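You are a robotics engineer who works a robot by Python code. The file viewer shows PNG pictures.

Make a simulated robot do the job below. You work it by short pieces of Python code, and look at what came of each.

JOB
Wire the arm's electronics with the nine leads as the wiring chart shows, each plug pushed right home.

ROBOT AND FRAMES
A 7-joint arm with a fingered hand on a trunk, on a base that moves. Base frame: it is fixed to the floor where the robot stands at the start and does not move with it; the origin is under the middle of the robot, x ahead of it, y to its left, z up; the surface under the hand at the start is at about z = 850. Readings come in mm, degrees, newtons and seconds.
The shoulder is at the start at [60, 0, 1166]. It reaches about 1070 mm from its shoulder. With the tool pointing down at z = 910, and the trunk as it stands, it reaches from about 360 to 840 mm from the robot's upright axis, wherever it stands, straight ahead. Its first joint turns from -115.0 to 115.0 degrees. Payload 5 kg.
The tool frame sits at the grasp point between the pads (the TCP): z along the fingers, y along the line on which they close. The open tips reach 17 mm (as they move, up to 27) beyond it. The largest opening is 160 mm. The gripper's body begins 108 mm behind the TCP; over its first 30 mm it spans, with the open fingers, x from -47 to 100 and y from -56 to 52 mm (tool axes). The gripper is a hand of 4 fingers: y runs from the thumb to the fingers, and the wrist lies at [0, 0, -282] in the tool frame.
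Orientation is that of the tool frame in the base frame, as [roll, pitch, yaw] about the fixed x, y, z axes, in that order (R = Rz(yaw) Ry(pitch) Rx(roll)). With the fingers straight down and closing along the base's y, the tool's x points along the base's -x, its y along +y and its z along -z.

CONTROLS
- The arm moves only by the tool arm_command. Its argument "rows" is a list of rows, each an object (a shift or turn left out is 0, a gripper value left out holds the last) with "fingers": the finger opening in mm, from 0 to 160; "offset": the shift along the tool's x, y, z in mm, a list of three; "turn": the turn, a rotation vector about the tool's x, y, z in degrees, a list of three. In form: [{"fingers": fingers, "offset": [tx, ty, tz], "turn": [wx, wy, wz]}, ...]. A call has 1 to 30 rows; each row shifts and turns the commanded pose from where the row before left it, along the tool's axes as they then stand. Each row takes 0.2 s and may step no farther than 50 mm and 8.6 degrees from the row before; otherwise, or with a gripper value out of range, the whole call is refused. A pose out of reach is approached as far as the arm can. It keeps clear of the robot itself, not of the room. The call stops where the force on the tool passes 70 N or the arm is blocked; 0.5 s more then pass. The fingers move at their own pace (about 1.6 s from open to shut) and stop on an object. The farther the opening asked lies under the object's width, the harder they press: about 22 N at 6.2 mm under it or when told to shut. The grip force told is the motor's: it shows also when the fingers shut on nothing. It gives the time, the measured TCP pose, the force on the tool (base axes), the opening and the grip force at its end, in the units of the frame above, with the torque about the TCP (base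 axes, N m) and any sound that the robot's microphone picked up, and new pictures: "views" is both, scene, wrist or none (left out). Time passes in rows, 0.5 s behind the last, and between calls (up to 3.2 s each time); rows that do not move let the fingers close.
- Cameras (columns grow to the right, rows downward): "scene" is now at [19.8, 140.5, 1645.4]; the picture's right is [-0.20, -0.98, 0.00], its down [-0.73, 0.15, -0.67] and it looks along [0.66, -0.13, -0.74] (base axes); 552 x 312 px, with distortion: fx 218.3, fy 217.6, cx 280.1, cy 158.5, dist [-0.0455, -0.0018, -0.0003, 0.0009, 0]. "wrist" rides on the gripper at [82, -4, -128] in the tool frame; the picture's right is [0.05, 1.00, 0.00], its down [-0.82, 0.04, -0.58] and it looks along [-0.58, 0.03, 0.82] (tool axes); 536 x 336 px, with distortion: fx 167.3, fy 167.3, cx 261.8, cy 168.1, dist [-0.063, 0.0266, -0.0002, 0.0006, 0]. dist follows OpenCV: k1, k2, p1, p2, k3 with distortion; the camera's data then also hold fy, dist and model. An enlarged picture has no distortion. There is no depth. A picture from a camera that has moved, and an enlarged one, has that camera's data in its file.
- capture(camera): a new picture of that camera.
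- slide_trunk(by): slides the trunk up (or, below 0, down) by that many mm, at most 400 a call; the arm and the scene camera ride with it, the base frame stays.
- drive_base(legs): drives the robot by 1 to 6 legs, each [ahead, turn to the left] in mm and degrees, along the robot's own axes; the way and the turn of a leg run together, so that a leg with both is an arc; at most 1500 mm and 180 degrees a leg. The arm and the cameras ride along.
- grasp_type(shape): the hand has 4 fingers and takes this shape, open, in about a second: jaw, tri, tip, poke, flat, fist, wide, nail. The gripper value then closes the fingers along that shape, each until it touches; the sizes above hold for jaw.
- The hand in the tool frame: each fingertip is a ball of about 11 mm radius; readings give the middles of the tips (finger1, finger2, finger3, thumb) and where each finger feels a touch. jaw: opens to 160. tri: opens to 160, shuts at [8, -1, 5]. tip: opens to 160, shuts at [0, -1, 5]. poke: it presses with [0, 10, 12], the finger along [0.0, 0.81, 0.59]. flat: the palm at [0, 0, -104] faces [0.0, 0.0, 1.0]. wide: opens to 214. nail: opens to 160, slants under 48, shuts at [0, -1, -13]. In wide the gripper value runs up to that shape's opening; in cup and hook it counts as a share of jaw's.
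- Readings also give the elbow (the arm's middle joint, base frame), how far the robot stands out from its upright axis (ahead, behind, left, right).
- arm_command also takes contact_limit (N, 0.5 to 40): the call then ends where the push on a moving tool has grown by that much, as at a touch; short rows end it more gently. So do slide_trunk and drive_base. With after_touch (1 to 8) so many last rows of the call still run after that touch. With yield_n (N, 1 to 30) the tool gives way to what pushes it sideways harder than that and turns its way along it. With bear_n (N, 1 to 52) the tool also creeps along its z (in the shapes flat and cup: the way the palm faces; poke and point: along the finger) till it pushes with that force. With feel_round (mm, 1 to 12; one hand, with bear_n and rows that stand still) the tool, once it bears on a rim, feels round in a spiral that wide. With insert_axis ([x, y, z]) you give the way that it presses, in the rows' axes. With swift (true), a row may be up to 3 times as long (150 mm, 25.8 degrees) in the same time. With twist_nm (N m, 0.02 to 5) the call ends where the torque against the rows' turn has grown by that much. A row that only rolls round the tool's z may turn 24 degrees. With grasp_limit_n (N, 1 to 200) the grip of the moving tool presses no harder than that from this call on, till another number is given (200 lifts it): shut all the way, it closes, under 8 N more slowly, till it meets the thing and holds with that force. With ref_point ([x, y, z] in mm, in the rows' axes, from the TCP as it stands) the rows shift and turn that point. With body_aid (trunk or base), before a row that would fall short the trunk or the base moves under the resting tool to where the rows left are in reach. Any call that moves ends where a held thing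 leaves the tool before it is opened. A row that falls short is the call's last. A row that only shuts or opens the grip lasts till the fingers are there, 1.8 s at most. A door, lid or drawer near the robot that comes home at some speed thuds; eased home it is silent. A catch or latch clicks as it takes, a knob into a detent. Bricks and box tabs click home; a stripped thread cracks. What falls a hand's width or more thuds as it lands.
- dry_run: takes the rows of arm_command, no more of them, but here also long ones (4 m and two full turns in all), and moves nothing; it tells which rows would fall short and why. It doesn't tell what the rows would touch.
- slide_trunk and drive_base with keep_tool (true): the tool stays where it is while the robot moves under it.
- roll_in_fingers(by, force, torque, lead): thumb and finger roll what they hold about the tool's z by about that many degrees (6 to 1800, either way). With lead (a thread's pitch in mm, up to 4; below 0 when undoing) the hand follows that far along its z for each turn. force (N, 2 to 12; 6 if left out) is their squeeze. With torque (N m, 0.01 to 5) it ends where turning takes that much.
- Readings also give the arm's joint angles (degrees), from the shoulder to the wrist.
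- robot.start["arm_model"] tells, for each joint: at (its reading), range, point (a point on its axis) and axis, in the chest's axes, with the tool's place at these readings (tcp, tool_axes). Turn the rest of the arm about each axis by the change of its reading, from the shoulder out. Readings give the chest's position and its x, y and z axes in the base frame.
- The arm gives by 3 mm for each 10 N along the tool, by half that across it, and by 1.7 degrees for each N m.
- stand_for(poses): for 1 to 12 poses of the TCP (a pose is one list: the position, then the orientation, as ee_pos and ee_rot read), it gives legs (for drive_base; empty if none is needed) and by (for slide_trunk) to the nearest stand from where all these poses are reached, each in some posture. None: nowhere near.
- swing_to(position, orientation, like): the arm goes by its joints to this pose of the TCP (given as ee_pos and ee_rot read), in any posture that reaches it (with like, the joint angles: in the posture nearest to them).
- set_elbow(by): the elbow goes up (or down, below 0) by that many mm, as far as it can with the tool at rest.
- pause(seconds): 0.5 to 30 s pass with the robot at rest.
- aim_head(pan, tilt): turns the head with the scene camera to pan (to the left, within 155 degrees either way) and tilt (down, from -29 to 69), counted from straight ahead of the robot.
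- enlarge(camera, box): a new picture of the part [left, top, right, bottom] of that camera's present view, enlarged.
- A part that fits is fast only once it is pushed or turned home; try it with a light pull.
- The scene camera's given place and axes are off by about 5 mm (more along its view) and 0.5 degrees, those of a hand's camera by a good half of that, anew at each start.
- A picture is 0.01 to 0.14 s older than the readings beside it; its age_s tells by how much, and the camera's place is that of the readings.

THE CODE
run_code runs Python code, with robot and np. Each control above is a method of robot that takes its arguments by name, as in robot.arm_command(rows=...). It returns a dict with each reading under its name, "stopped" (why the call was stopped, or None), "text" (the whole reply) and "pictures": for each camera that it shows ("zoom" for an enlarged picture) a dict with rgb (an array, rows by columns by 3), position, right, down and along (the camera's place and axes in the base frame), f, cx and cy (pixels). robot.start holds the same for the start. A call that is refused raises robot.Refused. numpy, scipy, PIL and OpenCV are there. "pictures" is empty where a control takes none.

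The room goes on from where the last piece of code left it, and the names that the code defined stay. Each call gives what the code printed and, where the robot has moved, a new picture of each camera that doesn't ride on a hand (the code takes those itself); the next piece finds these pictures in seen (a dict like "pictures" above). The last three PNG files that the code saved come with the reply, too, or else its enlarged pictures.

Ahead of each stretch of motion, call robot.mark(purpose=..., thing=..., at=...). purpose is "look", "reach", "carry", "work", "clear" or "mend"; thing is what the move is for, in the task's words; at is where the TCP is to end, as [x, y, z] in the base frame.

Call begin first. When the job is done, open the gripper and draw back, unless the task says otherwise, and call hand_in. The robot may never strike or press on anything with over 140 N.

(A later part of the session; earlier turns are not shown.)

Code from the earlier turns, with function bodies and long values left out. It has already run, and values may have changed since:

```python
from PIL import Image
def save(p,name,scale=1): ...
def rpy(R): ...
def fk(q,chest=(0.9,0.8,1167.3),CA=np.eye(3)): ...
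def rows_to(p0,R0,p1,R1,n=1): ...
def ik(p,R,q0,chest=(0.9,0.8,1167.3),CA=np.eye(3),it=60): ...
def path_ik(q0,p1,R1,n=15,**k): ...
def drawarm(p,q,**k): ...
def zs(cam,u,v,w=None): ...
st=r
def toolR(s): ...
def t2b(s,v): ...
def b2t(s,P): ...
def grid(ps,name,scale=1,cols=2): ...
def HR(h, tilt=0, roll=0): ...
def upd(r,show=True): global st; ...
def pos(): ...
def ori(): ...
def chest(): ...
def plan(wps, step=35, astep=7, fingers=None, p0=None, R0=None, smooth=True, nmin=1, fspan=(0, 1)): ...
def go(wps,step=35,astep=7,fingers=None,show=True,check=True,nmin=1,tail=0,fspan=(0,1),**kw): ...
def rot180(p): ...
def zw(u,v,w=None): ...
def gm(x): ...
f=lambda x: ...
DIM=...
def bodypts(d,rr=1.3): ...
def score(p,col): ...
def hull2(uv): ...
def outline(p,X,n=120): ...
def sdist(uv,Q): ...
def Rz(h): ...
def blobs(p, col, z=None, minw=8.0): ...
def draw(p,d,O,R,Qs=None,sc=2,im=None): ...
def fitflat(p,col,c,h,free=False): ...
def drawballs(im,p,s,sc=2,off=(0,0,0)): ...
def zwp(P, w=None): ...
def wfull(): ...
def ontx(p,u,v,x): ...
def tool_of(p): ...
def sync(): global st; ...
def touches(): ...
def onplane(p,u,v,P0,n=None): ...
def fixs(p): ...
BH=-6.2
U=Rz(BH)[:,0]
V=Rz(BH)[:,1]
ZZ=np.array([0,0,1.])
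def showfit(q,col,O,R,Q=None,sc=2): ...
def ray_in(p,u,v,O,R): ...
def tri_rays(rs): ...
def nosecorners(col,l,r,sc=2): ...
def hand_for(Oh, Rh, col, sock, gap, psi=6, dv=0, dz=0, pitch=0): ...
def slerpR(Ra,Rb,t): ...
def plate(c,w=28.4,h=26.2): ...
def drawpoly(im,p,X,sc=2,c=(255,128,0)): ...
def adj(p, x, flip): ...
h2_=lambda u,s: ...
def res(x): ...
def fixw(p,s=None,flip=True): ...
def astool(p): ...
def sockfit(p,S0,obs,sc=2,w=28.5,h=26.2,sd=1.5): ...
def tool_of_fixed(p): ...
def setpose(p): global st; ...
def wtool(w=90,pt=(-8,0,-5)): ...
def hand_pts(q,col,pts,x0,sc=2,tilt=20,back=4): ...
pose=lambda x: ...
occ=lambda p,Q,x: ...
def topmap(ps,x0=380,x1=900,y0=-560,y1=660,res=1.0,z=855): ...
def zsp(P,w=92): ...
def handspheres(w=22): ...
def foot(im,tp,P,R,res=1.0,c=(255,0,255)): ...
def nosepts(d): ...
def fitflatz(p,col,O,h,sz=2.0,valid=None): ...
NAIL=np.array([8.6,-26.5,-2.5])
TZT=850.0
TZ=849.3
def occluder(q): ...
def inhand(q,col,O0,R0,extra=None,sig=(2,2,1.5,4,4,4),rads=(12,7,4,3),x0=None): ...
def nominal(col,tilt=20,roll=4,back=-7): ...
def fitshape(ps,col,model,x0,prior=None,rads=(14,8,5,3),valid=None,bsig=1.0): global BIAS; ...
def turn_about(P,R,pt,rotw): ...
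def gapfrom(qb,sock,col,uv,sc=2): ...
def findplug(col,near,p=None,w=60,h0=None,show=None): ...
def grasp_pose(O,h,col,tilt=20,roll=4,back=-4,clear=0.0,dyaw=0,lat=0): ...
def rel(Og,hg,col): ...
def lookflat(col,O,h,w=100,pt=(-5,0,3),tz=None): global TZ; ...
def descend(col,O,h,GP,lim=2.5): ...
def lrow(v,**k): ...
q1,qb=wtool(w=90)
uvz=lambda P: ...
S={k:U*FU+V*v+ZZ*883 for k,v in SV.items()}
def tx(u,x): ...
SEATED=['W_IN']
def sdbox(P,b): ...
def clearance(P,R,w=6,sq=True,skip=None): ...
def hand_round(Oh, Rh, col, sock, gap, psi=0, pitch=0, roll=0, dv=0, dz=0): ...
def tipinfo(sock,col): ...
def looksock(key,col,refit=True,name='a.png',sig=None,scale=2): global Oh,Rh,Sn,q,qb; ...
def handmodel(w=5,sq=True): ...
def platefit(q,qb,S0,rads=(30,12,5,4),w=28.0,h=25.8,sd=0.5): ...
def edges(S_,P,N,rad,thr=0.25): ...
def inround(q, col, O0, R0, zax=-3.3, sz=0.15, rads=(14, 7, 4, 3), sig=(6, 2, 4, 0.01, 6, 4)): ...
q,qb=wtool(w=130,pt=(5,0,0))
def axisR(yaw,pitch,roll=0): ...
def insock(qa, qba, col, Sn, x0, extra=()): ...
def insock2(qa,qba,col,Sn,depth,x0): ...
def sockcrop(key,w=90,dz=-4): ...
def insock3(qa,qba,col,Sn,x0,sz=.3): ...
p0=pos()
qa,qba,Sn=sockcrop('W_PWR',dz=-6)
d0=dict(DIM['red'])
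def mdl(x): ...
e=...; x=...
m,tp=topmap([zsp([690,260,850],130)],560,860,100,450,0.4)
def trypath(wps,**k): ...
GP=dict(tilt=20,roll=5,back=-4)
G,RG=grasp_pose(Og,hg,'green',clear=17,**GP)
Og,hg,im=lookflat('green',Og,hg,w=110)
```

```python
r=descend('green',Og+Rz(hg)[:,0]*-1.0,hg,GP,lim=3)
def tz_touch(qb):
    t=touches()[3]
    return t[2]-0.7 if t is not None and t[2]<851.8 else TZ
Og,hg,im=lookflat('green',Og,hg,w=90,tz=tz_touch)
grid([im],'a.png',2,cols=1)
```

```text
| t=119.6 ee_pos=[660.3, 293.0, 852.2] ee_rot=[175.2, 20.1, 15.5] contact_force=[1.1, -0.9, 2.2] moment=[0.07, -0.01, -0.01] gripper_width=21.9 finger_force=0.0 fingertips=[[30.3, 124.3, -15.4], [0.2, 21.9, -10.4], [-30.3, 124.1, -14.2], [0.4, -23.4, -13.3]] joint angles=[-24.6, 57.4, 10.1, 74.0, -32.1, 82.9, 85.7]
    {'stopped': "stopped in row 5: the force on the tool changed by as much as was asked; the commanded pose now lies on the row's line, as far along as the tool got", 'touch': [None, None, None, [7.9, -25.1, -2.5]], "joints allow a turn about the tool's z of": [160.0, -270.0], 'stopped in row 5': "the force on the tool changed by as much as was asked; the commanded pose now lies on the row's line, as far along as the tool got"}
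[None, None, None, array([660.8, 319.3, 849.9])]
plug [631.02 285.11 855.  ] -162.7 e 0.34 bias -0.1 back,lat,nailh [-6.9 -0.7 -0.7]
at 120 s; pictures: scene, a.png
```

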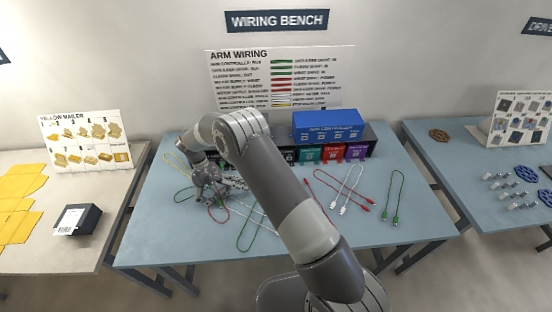

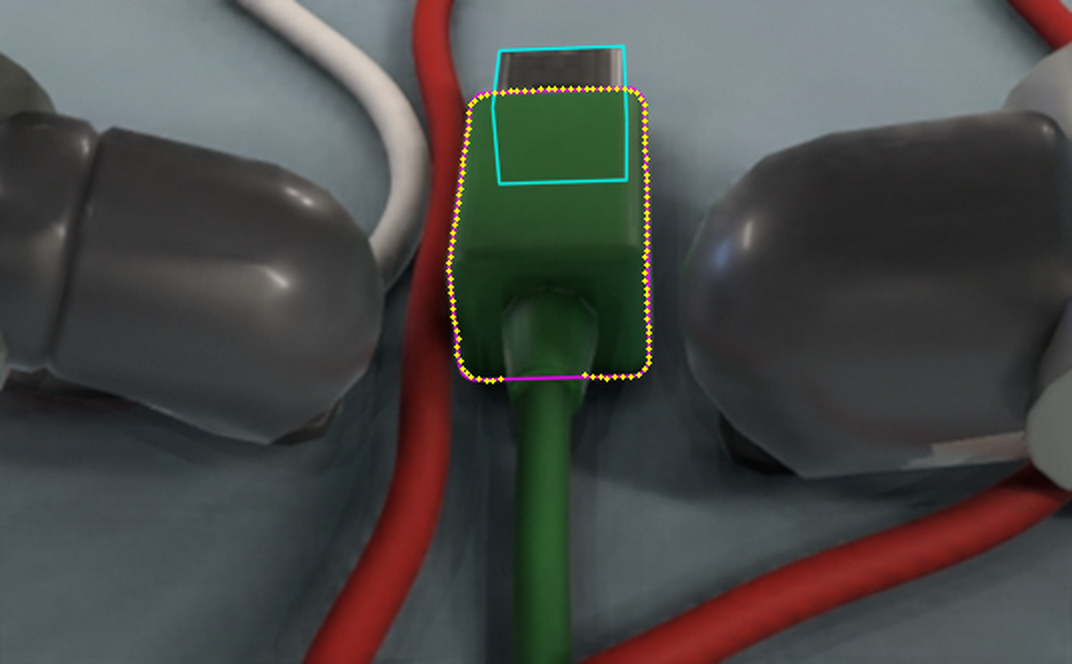

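```python
def closelift(col,O,h,GP,goal,lift=30,lim=5,dz=0.4,fingers=0,up=None):
    global q1,q,qb
    rl=rel(O,h,col);a=Rz(h)
    upd(robot.arm_command(rows=[lrow(a[:,0]*(GP['back']-rl[0])-a[:,1]*rl[1]+ZZ*dz),dict(fingers=fingers),dict()],grasp_limit_n=lim))
    q1,_=wtool(w=90,pt=(-12,0,-7))
    robot.mark(purpose='carry',thing=f'{col} plug to {goal}',at=[float(v) for v in S[goal]-U*50])
    go([(pos()+(ZZ*lift if up is None else up),None)],step=9,check=False,tail=1)
    q,qb=wtool(w=90,pt=(-12,0,-7))
GP['back']=-4.3
closelift('green',Og,hg,GP,'E_OUT')
O0,R0=nominal('green',20,5,-7)
Oh,Rh,x,Q,e=inhand(q,'green',O0,R0,sig=(.3,2,1.5,4,4,4),rads=(20,10,5,3));print(Oh,x,e,BIAS)
grid([q1,showfit(q,'green',Oh,Rh,Q,sc=1)],'a.png',2,cols=1)
```

```text
| t=121.3 ee_pos=[658.5, 291.3, 851.9] ee_rot=[174.7, 19.9, 15.3] contact_force=[0.6, -0.1, 2.4] moment=[-0.15, -0.09, 0.01] gripper_width=9.4 finger_force=4.3 fingertips=[[29.7, 115.1, -6.7], [0.0, 13.5, -12.7], [-29.6, 115.4, -7.0], [-0.3, -19.4, -14.0]] joint angles=[-24.7, 56.9, 9.9, 74.9, -32.1, 82.4, 86.2]
    {'mean force': [0.07, -0.39, 1.17], 'touch': [[32.5, 113.5, 0.8], None, None, [-5.6, -10.6, -1.9]], "joints allow a turn about the tool's z of": [160.0, -270.0]}
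| t=123.1 ee_pos=[656.3, 291.1, 882.6] ee_rot=[175.0, 20.1, 15.5] contact_force=[-0.2, 0.6, -0.1] moment=[-0.02, 0.02, 0.04] gripper_width=6.9 finger_force=4.2 fingertips=[[30.3, 106.1, -1.1], [0.0, 13.7, -10.6], [-30.4, 108.8, -2.1], [0.1, -17.6, -12.5]] joint angles=[-24.7, 54.1, 9.9, 75.3, -32.3, 85.4, 84.6]
    {'touch': [None, [-6.2, 6.9, -3.5], None, [-5.8, -10.4, -1.6]], "joints allow a turn about the tool's z of": [180.0, -270.0]}
[-29.35  -3.22   7.09] [ 0.06 -0.81  0.58 -1.07 -0.03 -2.59] 0.2794154697710747 -0.5082756388584562
at 123 s; pictures: scene, a.png
```

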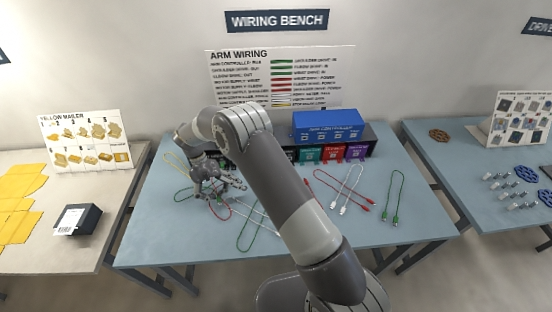

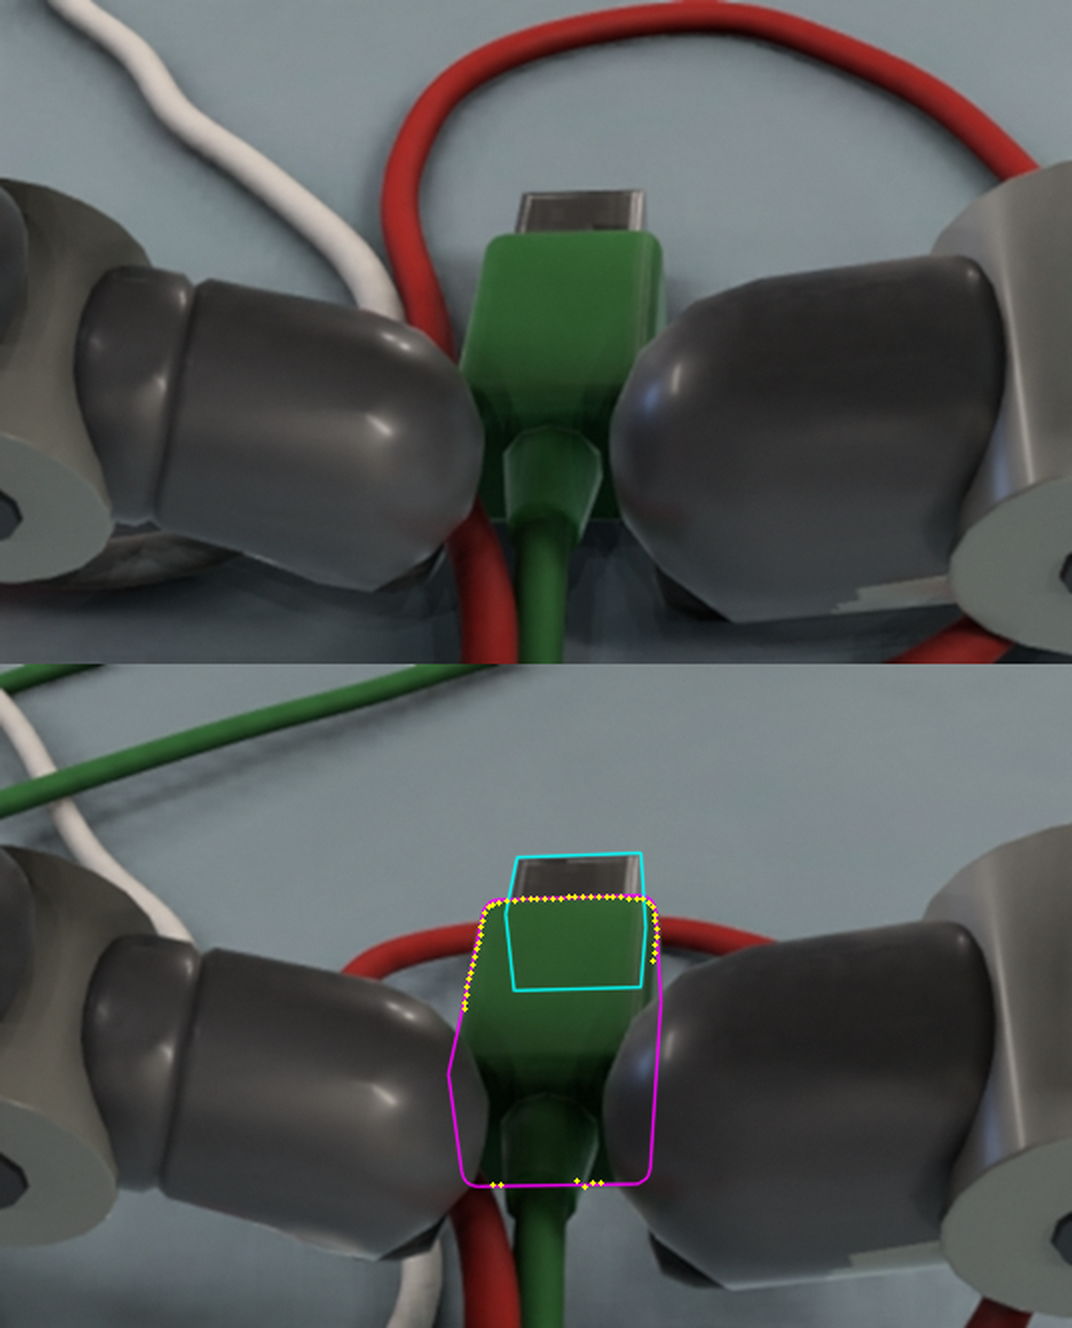

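```python
qw,_=wtool(w=220,pt=(10,0,0))
a=zsp([655,290,880],50)
grid([qw,a],'a.png',2,cols=1)
```

```text
at 123 s; pictures: a.png
```

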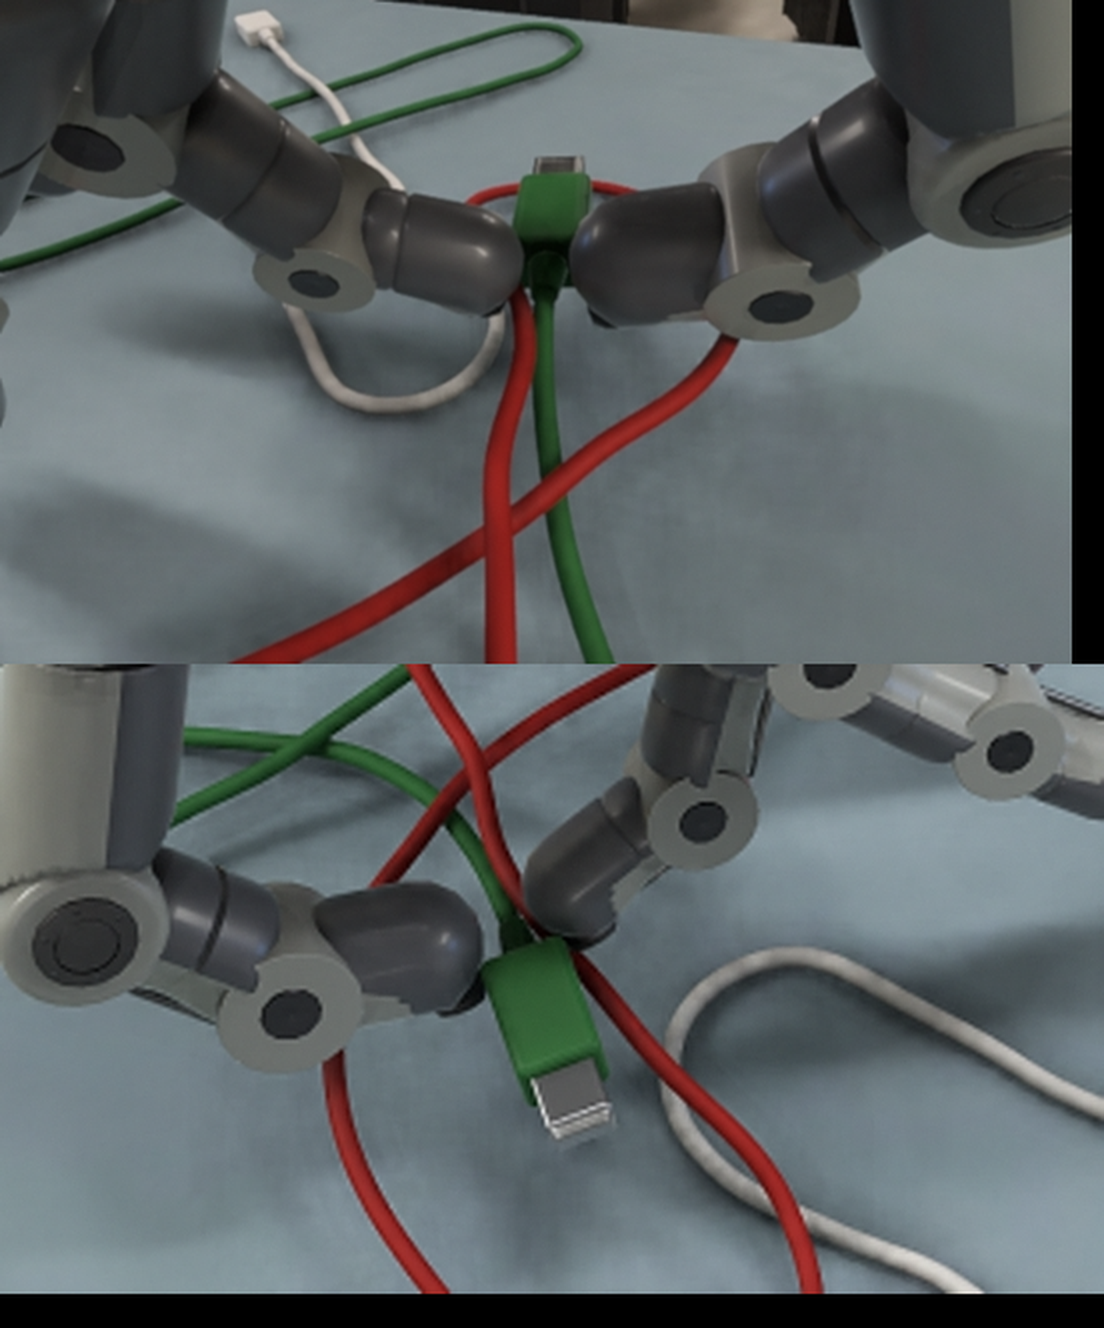

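```python
r=go([(pos()+[20,-28,14],HR(-110,20,5))],step=12,astep=6,tail=1)
qw,_=wtool(w=220,pt=(10,0,0))
m,tp=topmap([zsp([690,280,850],150)],520,860,100,520,0.6)
grid([qw,m],'a.png',1.3,cols=2)
```

```text
| t=125.5 ee_pos=[678.2, 262.7, 896.9] ee_rot=[174.5, 20.1, 68.3] contact_force=[0.3, 0.3, -0.7] moment=[0.02, 0.02, -0.01] gripper_width=6.9 finger_force=5.1 fingertips=[[30.2, 101.2, 1.4], [0.0, 13.7, -10.6], [-30.8, 100.0, 1.9], [0.1, -17.6, -12.5]] joint angles=[-26.8, 48.6, 12.1, 84.4, -48.5, 76.6, 50.4]
    {'touch': [None, [-5.8, 6.9, -1.6], None, [-6.5, -9.5, -2.0]], "joints allow a turn about the tool's z of": [200.0, -230.0]}
at 126 s; pictures: scene, a.png
```

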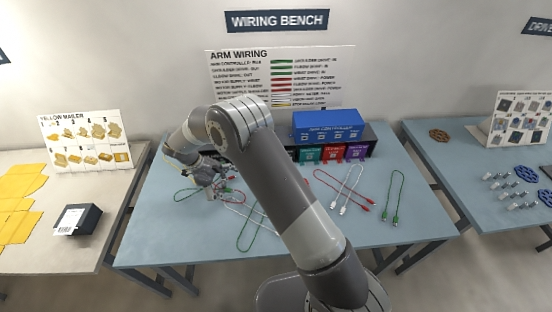

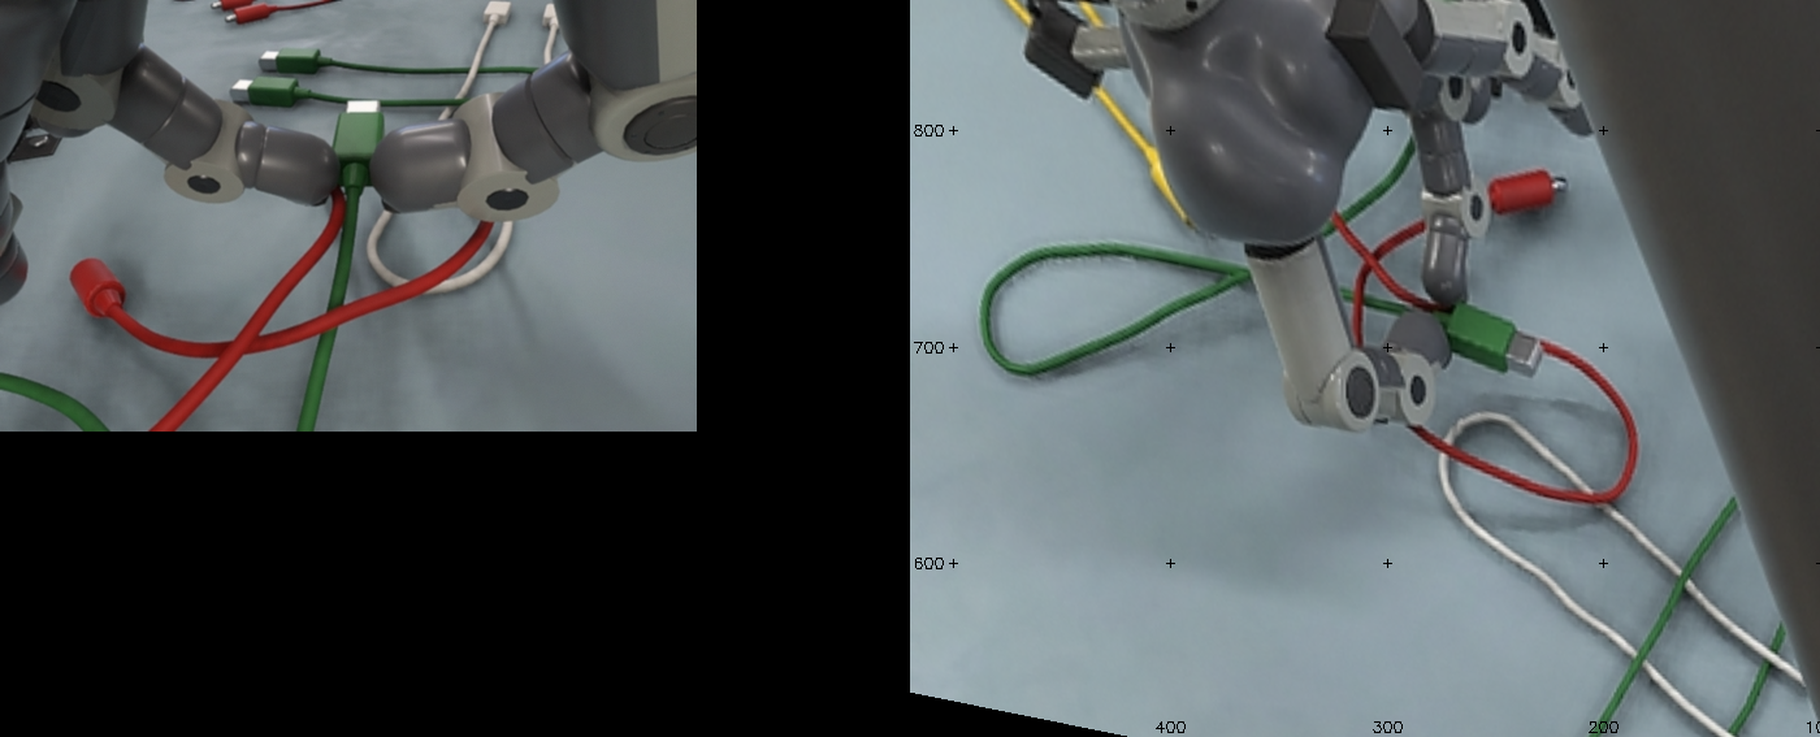

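```python
Rs=HR(-135,20,7);low=(bodypts(DIM['green'])@Rh.T+Oh)@Rs.T
Ps=np.array([698,255,TZT+1.0-low[:,2].min()]);Ps[2]=max(Ps[2],TZT+1.5-(Rs@NAIL)[2]);print(Ps,clearance(Ps,Rs,w=8),clearance(Ps,Rs,w=22,sq=False))
robot.mark(purpose='mend',thing='green plug with the red cable caught in the pinch: set it down',at=[float(v) for v in Ps])
r=go([(Ps+[0,0,22],Rs),(Ps+[0,0,3],Rs)],step=12,astep=6)
r=upd(robot.arm_command(rows=[lrow(-ZZ*2),dict(fingers=24)]))
r=go([(pos()+ZZ*16,HR(-135,13,7))],step=8,tail=2,check=False)
Og,hg,im=lookflat('green',Ps+Rs@Oh,-137,w=120)
grid([im],'a.png',2,cols=1)
```

```text
[698.   255.   855.32] {'thumb:tab': 4.0, 'F+:tab': 0.8} {'thumb:tab': 3.1}
| t=127.8 ee_pos=[697.2, 256.1, 857.3] ee_rot=[172.4, 19.5, 42.6] contact_force=[-1.0, -0.6, 1.0] moment=[-0.1, -0.12, -0.04] gripper_width=6.7 finger_force=5.3 fingertips=[[30.2, 101.2, 1.4], [0.0, 13.7, -10.6], [-30.8, 100.0, 1.9], [0.1, -17.6, -12.5]] joint angles=[-25.5, 56.5, 9.3, 74.8, -43.4, 81.1, 65.6]
    {'touch': [[33.2, 99.2, 10.0], [-6.0, 7.5, -2.0], None, [-5.7, -9.5, -0.6]], "joints allow a turn about the tool's z of": [180.0, -240.0]}
| t=129.0 ee_pos=[697.2, 255.4, 856.8] ee_rot=[172.5, 19.5, 42.7] contact_force=[-0.6, -0.6, -0.4] moment=[-0.03, -0.01, -0.04] gripper_width=24.1 finger_force=0.0 fingertips=[[29.6, 125.4, -15.0], [-0.9, 23.2, -12.4], [-29.8, 123.5, -14.8], [-0.1, -23.5, -13.7]] joint angles=[-25.4, 56.7, 9.4, 74.7, -43.3, 81.0, 65.6]
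    {"joints allow a turn about the tool's z of": [180.0, -250.0]}
| t=130.0 ee_pos=[698.4, 255.7, 872.4] ee_rot=[173.0, 12.9, 43.1] contact_force=[0.7, -0.3, 0.4] moment=[0.06, 0.02, -0.04] gripper_width=24.0 finger_force=0.0 fingertips=[[29.6, 125.4, -15.0], [-0.9, 23.2, -12.4], [-30.1, 125.3, -14.9], [0.2, -25.3, -14.5]] joint angles=[-23.2, 50.7, 11.0, 82.9, -40.5, 70.6, 70.3]
    {'mean force': [-0.05, -0.05, 0.02], "joints allow a turn about the tool's z of": [180.0, -250.0]}
plug [670.58 234.08 855.4 ] -131.1 e 0.57 bias 0.2 back,lat,nailh [-11.3   2.9  18.6]
at 130 s; pictures: scene, a.png
```

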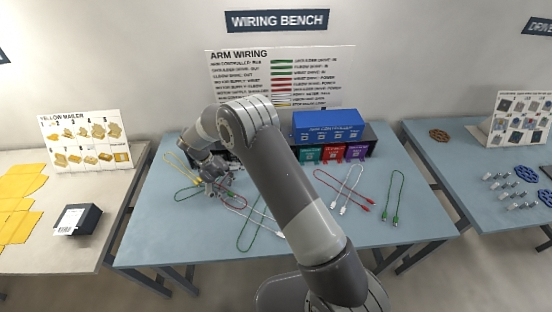

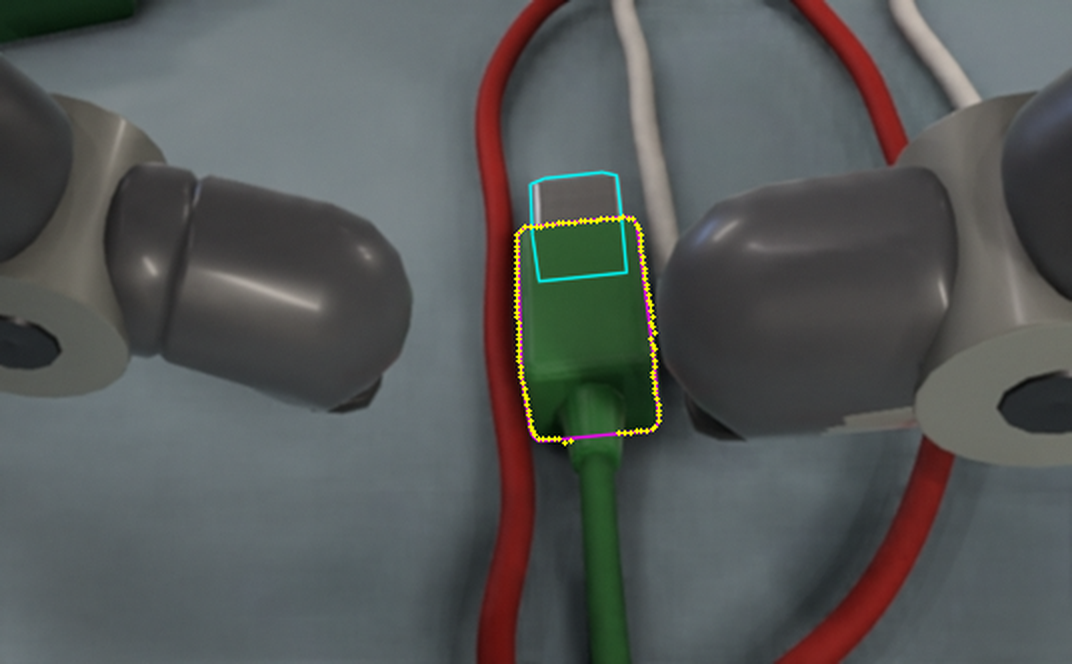

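```python
qw,qwb=wtool(w=300,pt=(15,0,0))
m,tp=topmap([qwb],580,800,130,400,0.35,z=852)
m2,tp=topmap([zsp([690,260,850],92)],580,800,130,400,0.35,z=852)
grid([m,m2],'a.png',1.0,cols=2)
```

```text
at 130 s; pictures: a.png
```

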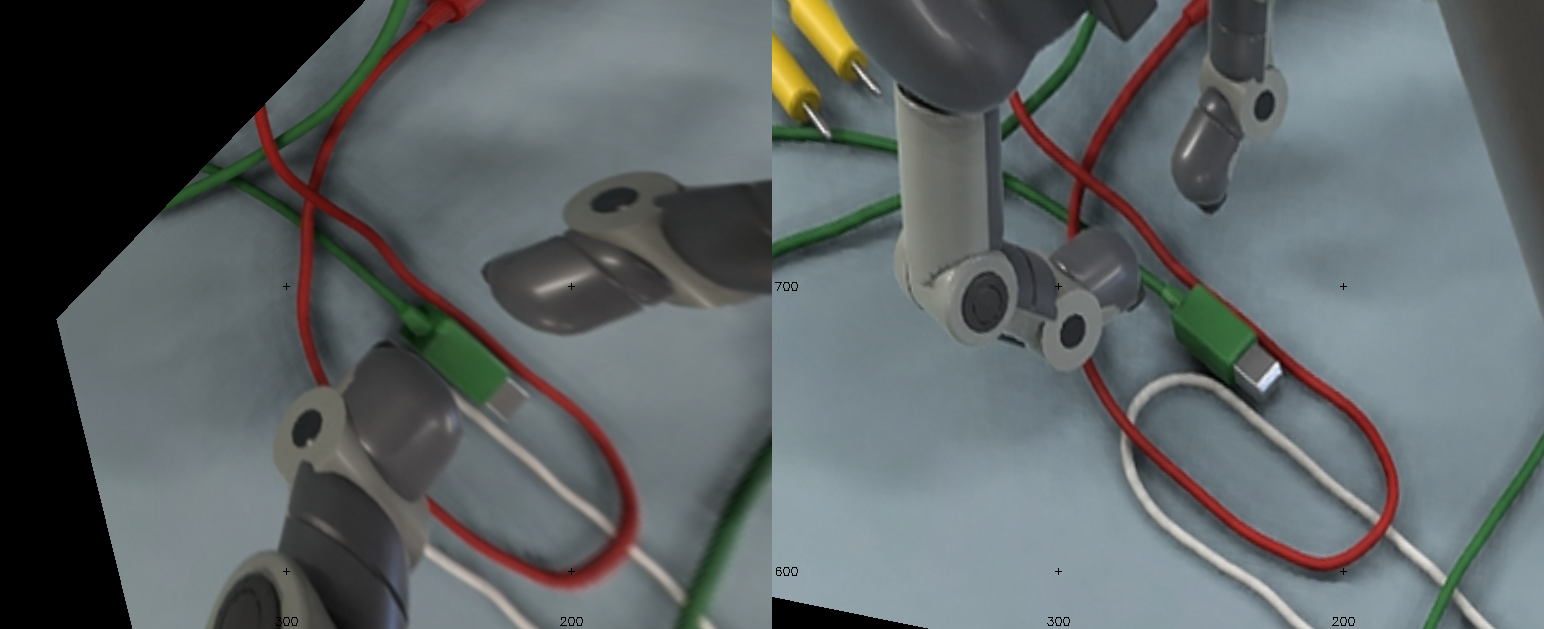

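```python
G,RG=grasp_pose(Og,hg,'green',tilt=15,roll=5,back=0,clear=4.0)
r=go([(G+ZZ*8,RG),(G,RG)],step=7,tail=1,check=False)
r=upd(robot.arm_command(rows=[dict(fingers=0)],grasp_limit_n=3))
qa,_=wtool(w=110,pt=(-5,0,0))
a=Rz(hg)
r=go([(pos()-a[:,1]*11-a[:,0]*5,HR(hg+8,17,5))],step=5,astep=3,check=False)
r=upd(robot.arm_command(rows=[dict(fingers=20)]))
GP=dict(tilt=22,roll=4,back=-4.3)
O_=Og-a[:,0]*27.5-a[:,1]*11-a[:,0]*5+Rz(hg+8)[:,0]*27.5
G,RG=grasp_pose(O_,hg+8,'green',clear=7,**GP)
r=go([(G,RG)],step=5,astep=3,tail=2,check=False)
Og,hg,im=lookflat('green',O_,hg+8,w=110)
grid([qa,im],'a.png',1.5,cols=2)
```

```text
| t=131.3 ee_pos=[686.2, 249.5, 856.8] ee_rot=[175.1, 14.9, 47.8] contact_force=[0.1, 0.4, 0.7] moment=[-0.04, 0.01, 0.0] gripper_width=24.0 finger_force=0.1 fingertips=[[29.6, 125.4, -15.0], [-0.9, 23.2, -12.4], [-30.1, 125.3, -14.9], [0.2, -25.3, -14.5]] joint angles=[-22.3, 51.9, 11.8, 83.7, -40.6, 70.4, 66.0]
    {"joints allow a turn about the tool's z of": [180.0, -250.0]}
| t=132.6 ee_pos=[686.0, 249.9, 857.7] ee_rot=[175.1, 14.9, 47.7] contact_force=[-0.3, -1.2, 2.1] moment=[0.01, 0.0, 0.05] gripper_width=9.8 finger_force=2.6 fingertips=[[29.7, 118.7, -10.9], [-0.1, 14.3, -12.4], [-30.4, 116.8, -7.8], [0.3, -18.4, -14.0]] joint angles=[-22.3, 51.8, 11.8, 83.7, -40.6, 70.4, 66.0]
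    {'mean force': [0.17, 0.02, 0.77], 'touch': [None, [-0.1, 7.0, -4.8], None, [1.1, -9.5, -5.0]], "joints allow a turn about the tool's z of": [180.0, -250.0]}
| t=133.8 ee_pos=[682.9, 260.2, 857.5] ee_rot=[174.8, 17.1, 55.2] contact_force=[-0.2, -1.1, 3.9] moment=[0.0, -0.01, 0.0] gripper_width=9.4 finger_force=3.4 fingertips=[[30.2, 111.0, -5.0], [-0.1, 14.3, -12.4], [-30.5, 110.7, -4.4], [0.3, -18.4, -14.0]] joint angles=[-24.6, 52.7, 11.7, 82.5, -43.7, 72.8, 61.0]
    {'touch': [None, [-0.5, 7.7, -5.1], None, [-1.8, -8.5, -5.2]], "joints allow a turn about the tool's z of": [190.0, -240.0]}
| t=135.1 ee_pos=[683.4, 259.8, 856.1] ee_rot=[174.8, 17.1, 55.2] contact_force=[0.0, 0.1, 0.3] moment=[0.0, -0.02, -0.01] gripper_width=19.8 finger_force=0.0 fingertips=[[30.2, 120.0, -10.9], [-0.4, 20.3, -12.1], [-30.1, 120.3, -10.9], [0.2, -21.3, -13.1]] joint angles=[-24.7, 52.8, 11.7, 82.5, -43.7, 72.7, 61.1]
    {'mean force': [-0.02, -0.58, 1.46], "joints allow a turn about the tool's z of": [190.0, -240.0]}
| t=136.4 ee_pos=[684.6, 264.3, 860.7] ee_rot=[175.5, 21.8, 55.5] contact_force=[0.6, -0.1, 0.1] moment=[-0.01, -0.06, 0.0] gripper_width=20.2 finger_force=0.1 fingertips=[[30.9, 123.0, -12.9], [-0.4, 20.3, -12.1], [-29.5, 124.3, -15.2], [-0.3, -22.7, -13.9]] joint angles=[-26.7, 56.2, 10.4, 75.8, -45.7, 82.3, 55.8]
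    {'mean force': [-0.14, -0.01, 1.03], 'touch': [[38.5, 123.0, -8.0], None, None, None], "joints allow a turn about the tool's z of": [190.0, -230.0]}
plug [665.88 240.3  855.4 ] -127.3 e 0.17 bias 0.0 back,lat,nailh [-7.6 -2.5  7.1]
at 137 s; pictures: scene, a.png
```

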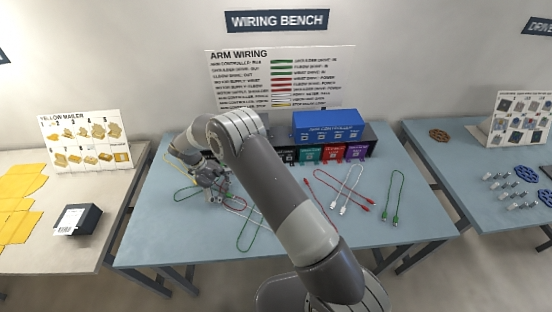

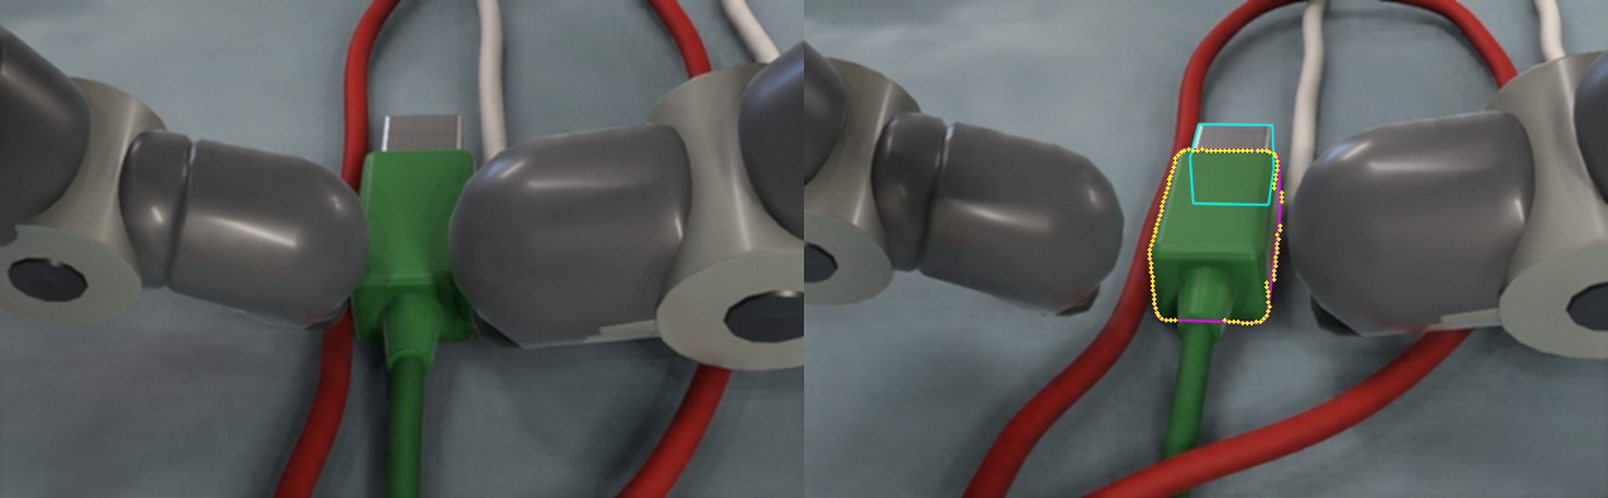

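```python
print(touches())
GP=dict(tilt=20,roll=5,back=-4.8,lat=-2.0)
G,RG=grasp_pose(Og,hg,'green',**GP)
r=go([(G+ZZ*7,RG)],step=3,astep=2,tail=2,check=False,fingers=16.5)
Og,hg,im1=lookflat('green',Og,hg,w=90)
G,RG=grasp_pose(Og,hg,'green',**GP)
r=go([(G-ZZ*1,RG)],step=1.5,contact_limit=4,check=False)
print(touches())
Og,hg,im=lookflat('green',Og,hg,w=90,tz=tz_touch)
grid([im1,im],'a.png',2,cols=1)
```

```text
[array([809.05, 229.97, 861.99]), None, None, None]
| t=137.9 ee_pos=[683.1, 261.8, 860.4] ee_rot=[174.9, 20.0, 51.1] contact_force=[-0.3, -0.1, 0.1] moment=[-0.01, 0.0, 0.0] gripper_width=15.5 finger_force=0.1 fingertips=[[30.4, 124.5, -15.2], [0.0, 18.2, -10.9], [-29.5, 124.3, -15.2], [0.7, -21.4, -13.3]] joint angles=[-25.8, 54.8, 10.5, 78.1, -43.6, 79.2, 60.5]
    {'mean force': [-0.34, -0.18, -0.06], "joints allow a turn about the tool's z of": [190.0, -240.0]}
plug [665.72 240.79 855.4 ] -126.9 e 0.31 bias -0.4 back,lat,nailh [-4.3 -2.6  7.4]
| t=139.7 ee_pos=[684.4, 263.2, 852.4] ee_rot=[174.6, 19.7, 51.1] contact_force=[-0.5, 0.2, 2.3] moment=[0.06, 0.03, 0.03] gripper_width=15.6 finger_force=0.1 fingertips=[[30.4, 124.5, -15.2], [0.0, 18.2, -10.9], [-29.5, 124.3, -15.2], [0.7, -21.4, -13.3]] joint angles=[-25.2, 55.7, 11.5, 77.9, -44.8, 78.6, 61.7]
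    {"joints allow a turn about the tool's z of": [180.0, -240.0]}
[None, None, None, None]
plug [664.7  239.29 855.4 ] -127.6 e 0.3 bias -0.1 back,lat,nailh [-6.2 -1.6  0.2]
at 140 s; pictures: scene, a.png
```

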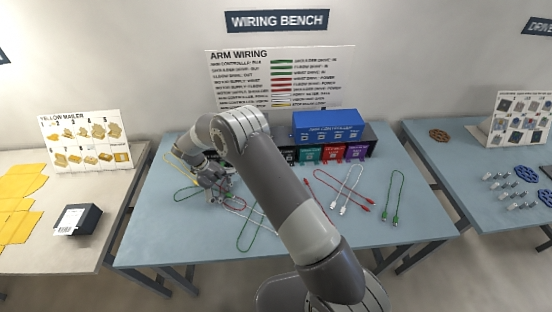

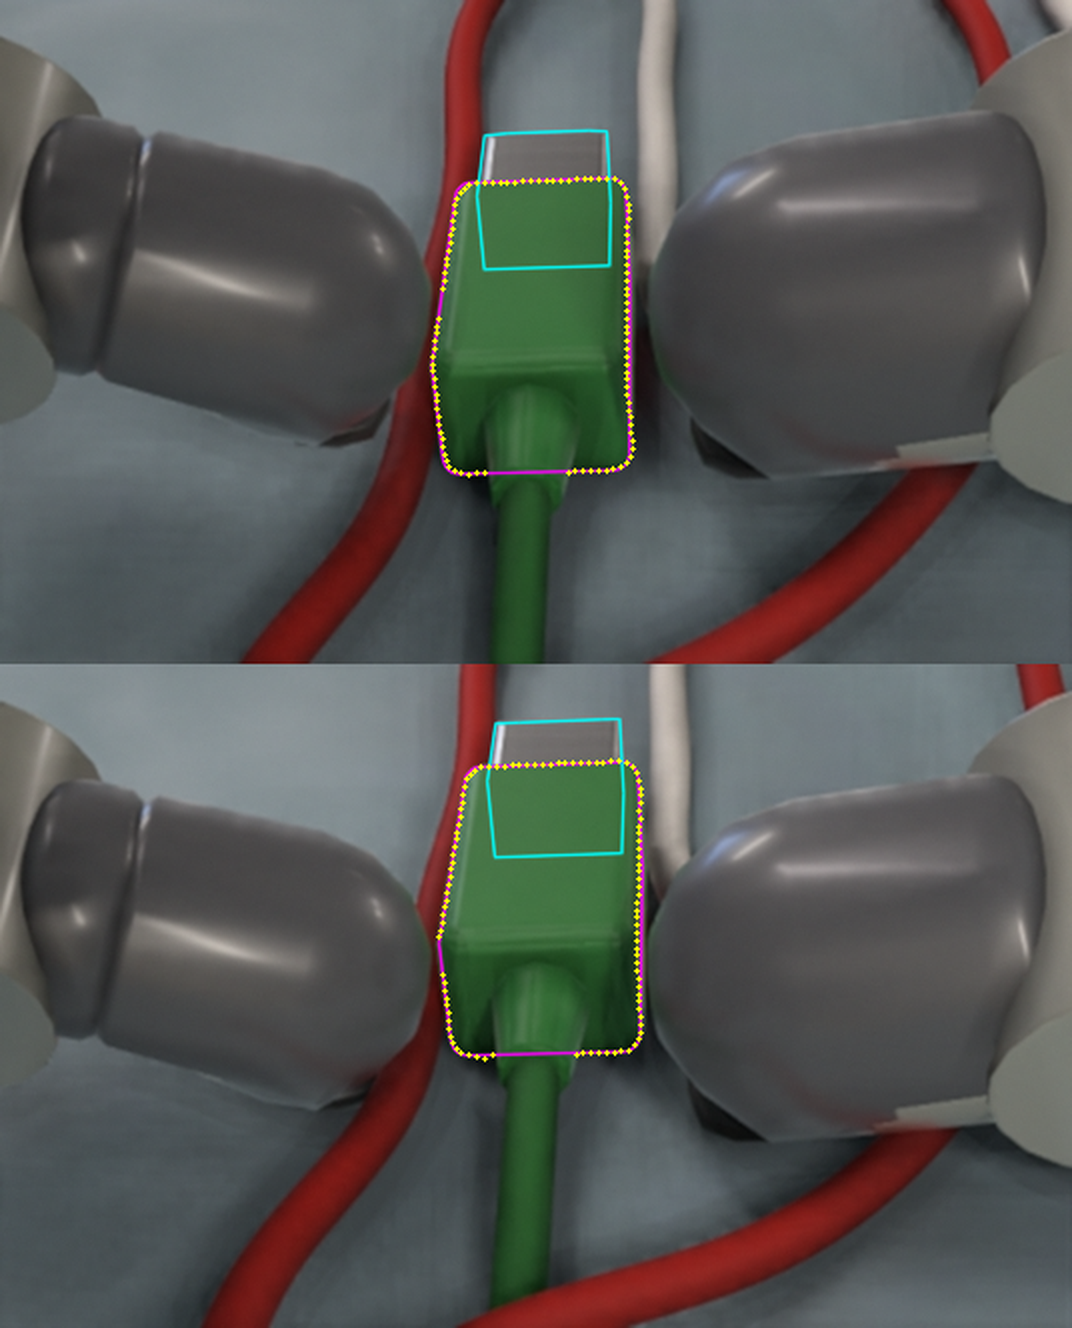

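```python
a=Rz(hg)
r=upd(robot.arm_command(rows=[lrow(ZZ*4),lrow(ZZ*3+a[:,0]*0.8),dict(fingers=9.5)]))
qa,_=wtool(w=90,pt=(-8,0,-3))
r=go([(pos()-ZZ*7.5,None)],step=1.5,contact_limit=5,check=False,tail=1)
qc,qbc=wtool(w=90,pt=(-8,0,-3));print(t2b(st,NAIL))
grid([qa,qc],'a.png',2,cols=1)
```

```text
| t=141.3 ee_pos=[684.4, 260.2, 858.6] ee_rot=[174.4, 19.8, 51.0] contact_force=[-0.2, -0.6, 0.3] moment=[0.04, 0.03, -0.01] gripper_width=10.3 finger_force=0.0 fingertips=[[30.3, 121.5, -12.0], [0.5, 15.6, -12.2], [-29.6, 120.3, -9.6], [0.2, -18.2, -14.7]] joint angles=[-25.2, 55.0, 11.4, 78.1, -44.8, 79.0, 61.4]
    {"joints allow a turn about the tool's z of": [190.0, -240.0]}
| t=142.8 ee_pos=[683.0, 262.1, 852.2] ee_rot=[174.4, 19.8, 51.0] contact_force=[-0.4, -0.3, 2.3] moment=[0.01, 0.04, 0.02] gripper_width=10.3 finger_force=0.0 fingertips=[[30.3, 124.9, -15.0], [0.5, 15.6, -12.2], [-30.5, 124.6, -14.9], [0.0, -16.9, -14.1]] joint angles=[-25.4, 55.7, 11.4, 77.9, -44.7, 78.5, 61.8]
    {"joints allow a turn about the tool's z of": [180.0, -240.0]}
[668.42 285.07 849.98]
at 143 s; pictures: scene, a.png
```

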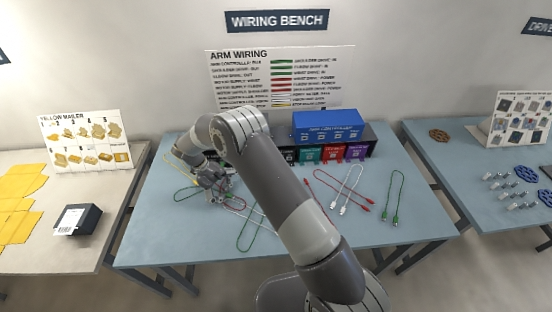

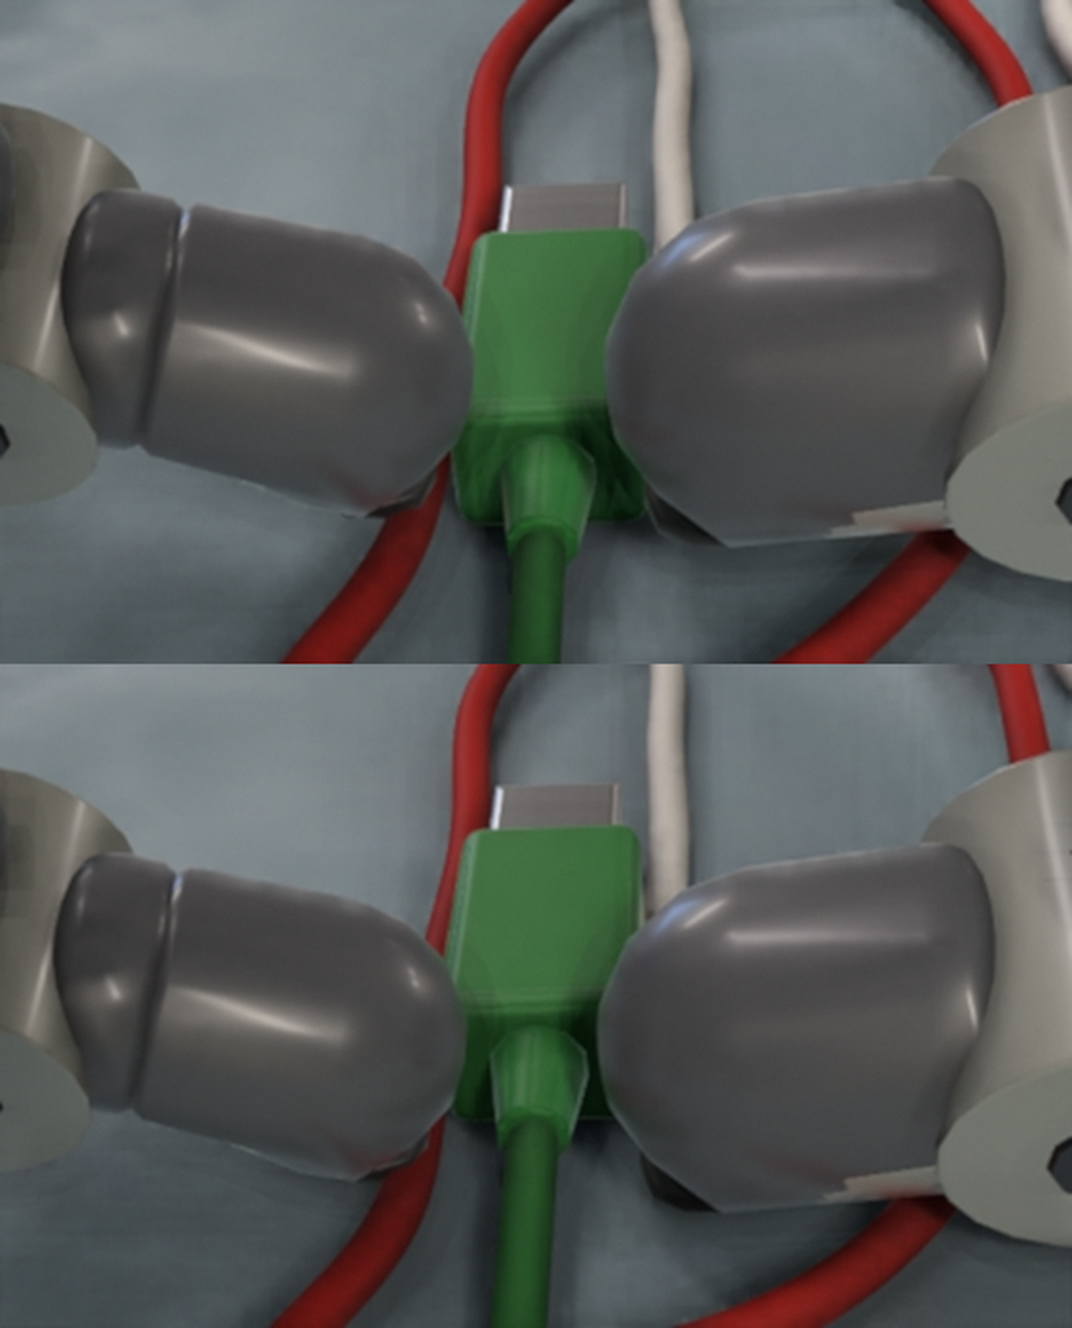

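```python
r=upd(robot.arm_command(rows=[lrow(ZZ*0.8+a[:,0]*0.8),dict(fingers=0),dict()],grasp_limit_n=5))
q1,_=wtool(w=90,pt=(-12,0,-7))
robot.mark(purpose='carry',thing='second green plug to ELBOW DRIVE OUT',at=[float(v) for v in S['E_OUT']-U*50])
r=go([(pos()+ZZ*30,None)],step=9,check=False,tail=1)
q,qb=wtool(w=90,pt=(-12,0,-7))
O0,R0=nominal('green',20,5,-7)
Oh,Rh,x,Q,e=inhand(q,'green',O0,R0,sig=(.3,2,1.5,4,4,4),rads=(20,10,5,3));print(Oh,x,e,BIAS)
grid([q1,showfit(q,'green',Oh,Rh,Q,sc=1)],'a.png',1.5,cols=2)
```

```text
| t=143.9 ee_pos=[683.9, 262.0, 853.6] ee_rot=[174.4, 19.6, 51.0] contact_force=[0.1, 0.5, 3.3] moment=[0.0, -0.01, 0.03] gripper_width=7.1 finger_force=5.0 fingertips=[[30.6, 115.8, -8.4], [0.1, 15.2, -11.2], [-29.7, 115.9, -6.9], [0.0, -15.2, -13.4]] joint angles=[-25.3, 55.5, 11.4, 78.1, -44.7, 78.4, 61.8]
    {'mean force': [0.17, 1.28, 2.66], 'touch': [None, [-6.1, 8.0, -1.7], None, [-5.9, -8.0, -2.1]], "joints allow a turn about the tool's z of": [180.0, -240.0]}
| t=145.3 ee_pos=[682.7, 260.6, 882.9] ee_rot=[174.4, 19.6, 51.0] contact_force=[-0.1, 0.0, 0.0] moment=[0.02, -0.03, -0.02] gripper_width=6.8 finger_force=5.0 fingertips=[[29.8, 101.4, 1.6], [0.1, 15.2, -11.2], [-29.8, 100.0, 1.8], [0.0, -15.2, -13.4]] joint angles=[-25.4, 52.6, 11.3, 78.8, -44.7, 80.9, 60.1]
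    {'touch': [None, [-6.7, 7.9, -2.1], None, [-6.2, -7.8, -1.5]], "joints allow a turn about the tool's z of": [190.0, -240.0]}
[-29.01  -0.71   7.87] [ 0.    1.76 -0.04  0.84  0.61 -0.73] 0.1295575877132783 0.360312938308298
at 145 s; pictures: scene, a.png
```

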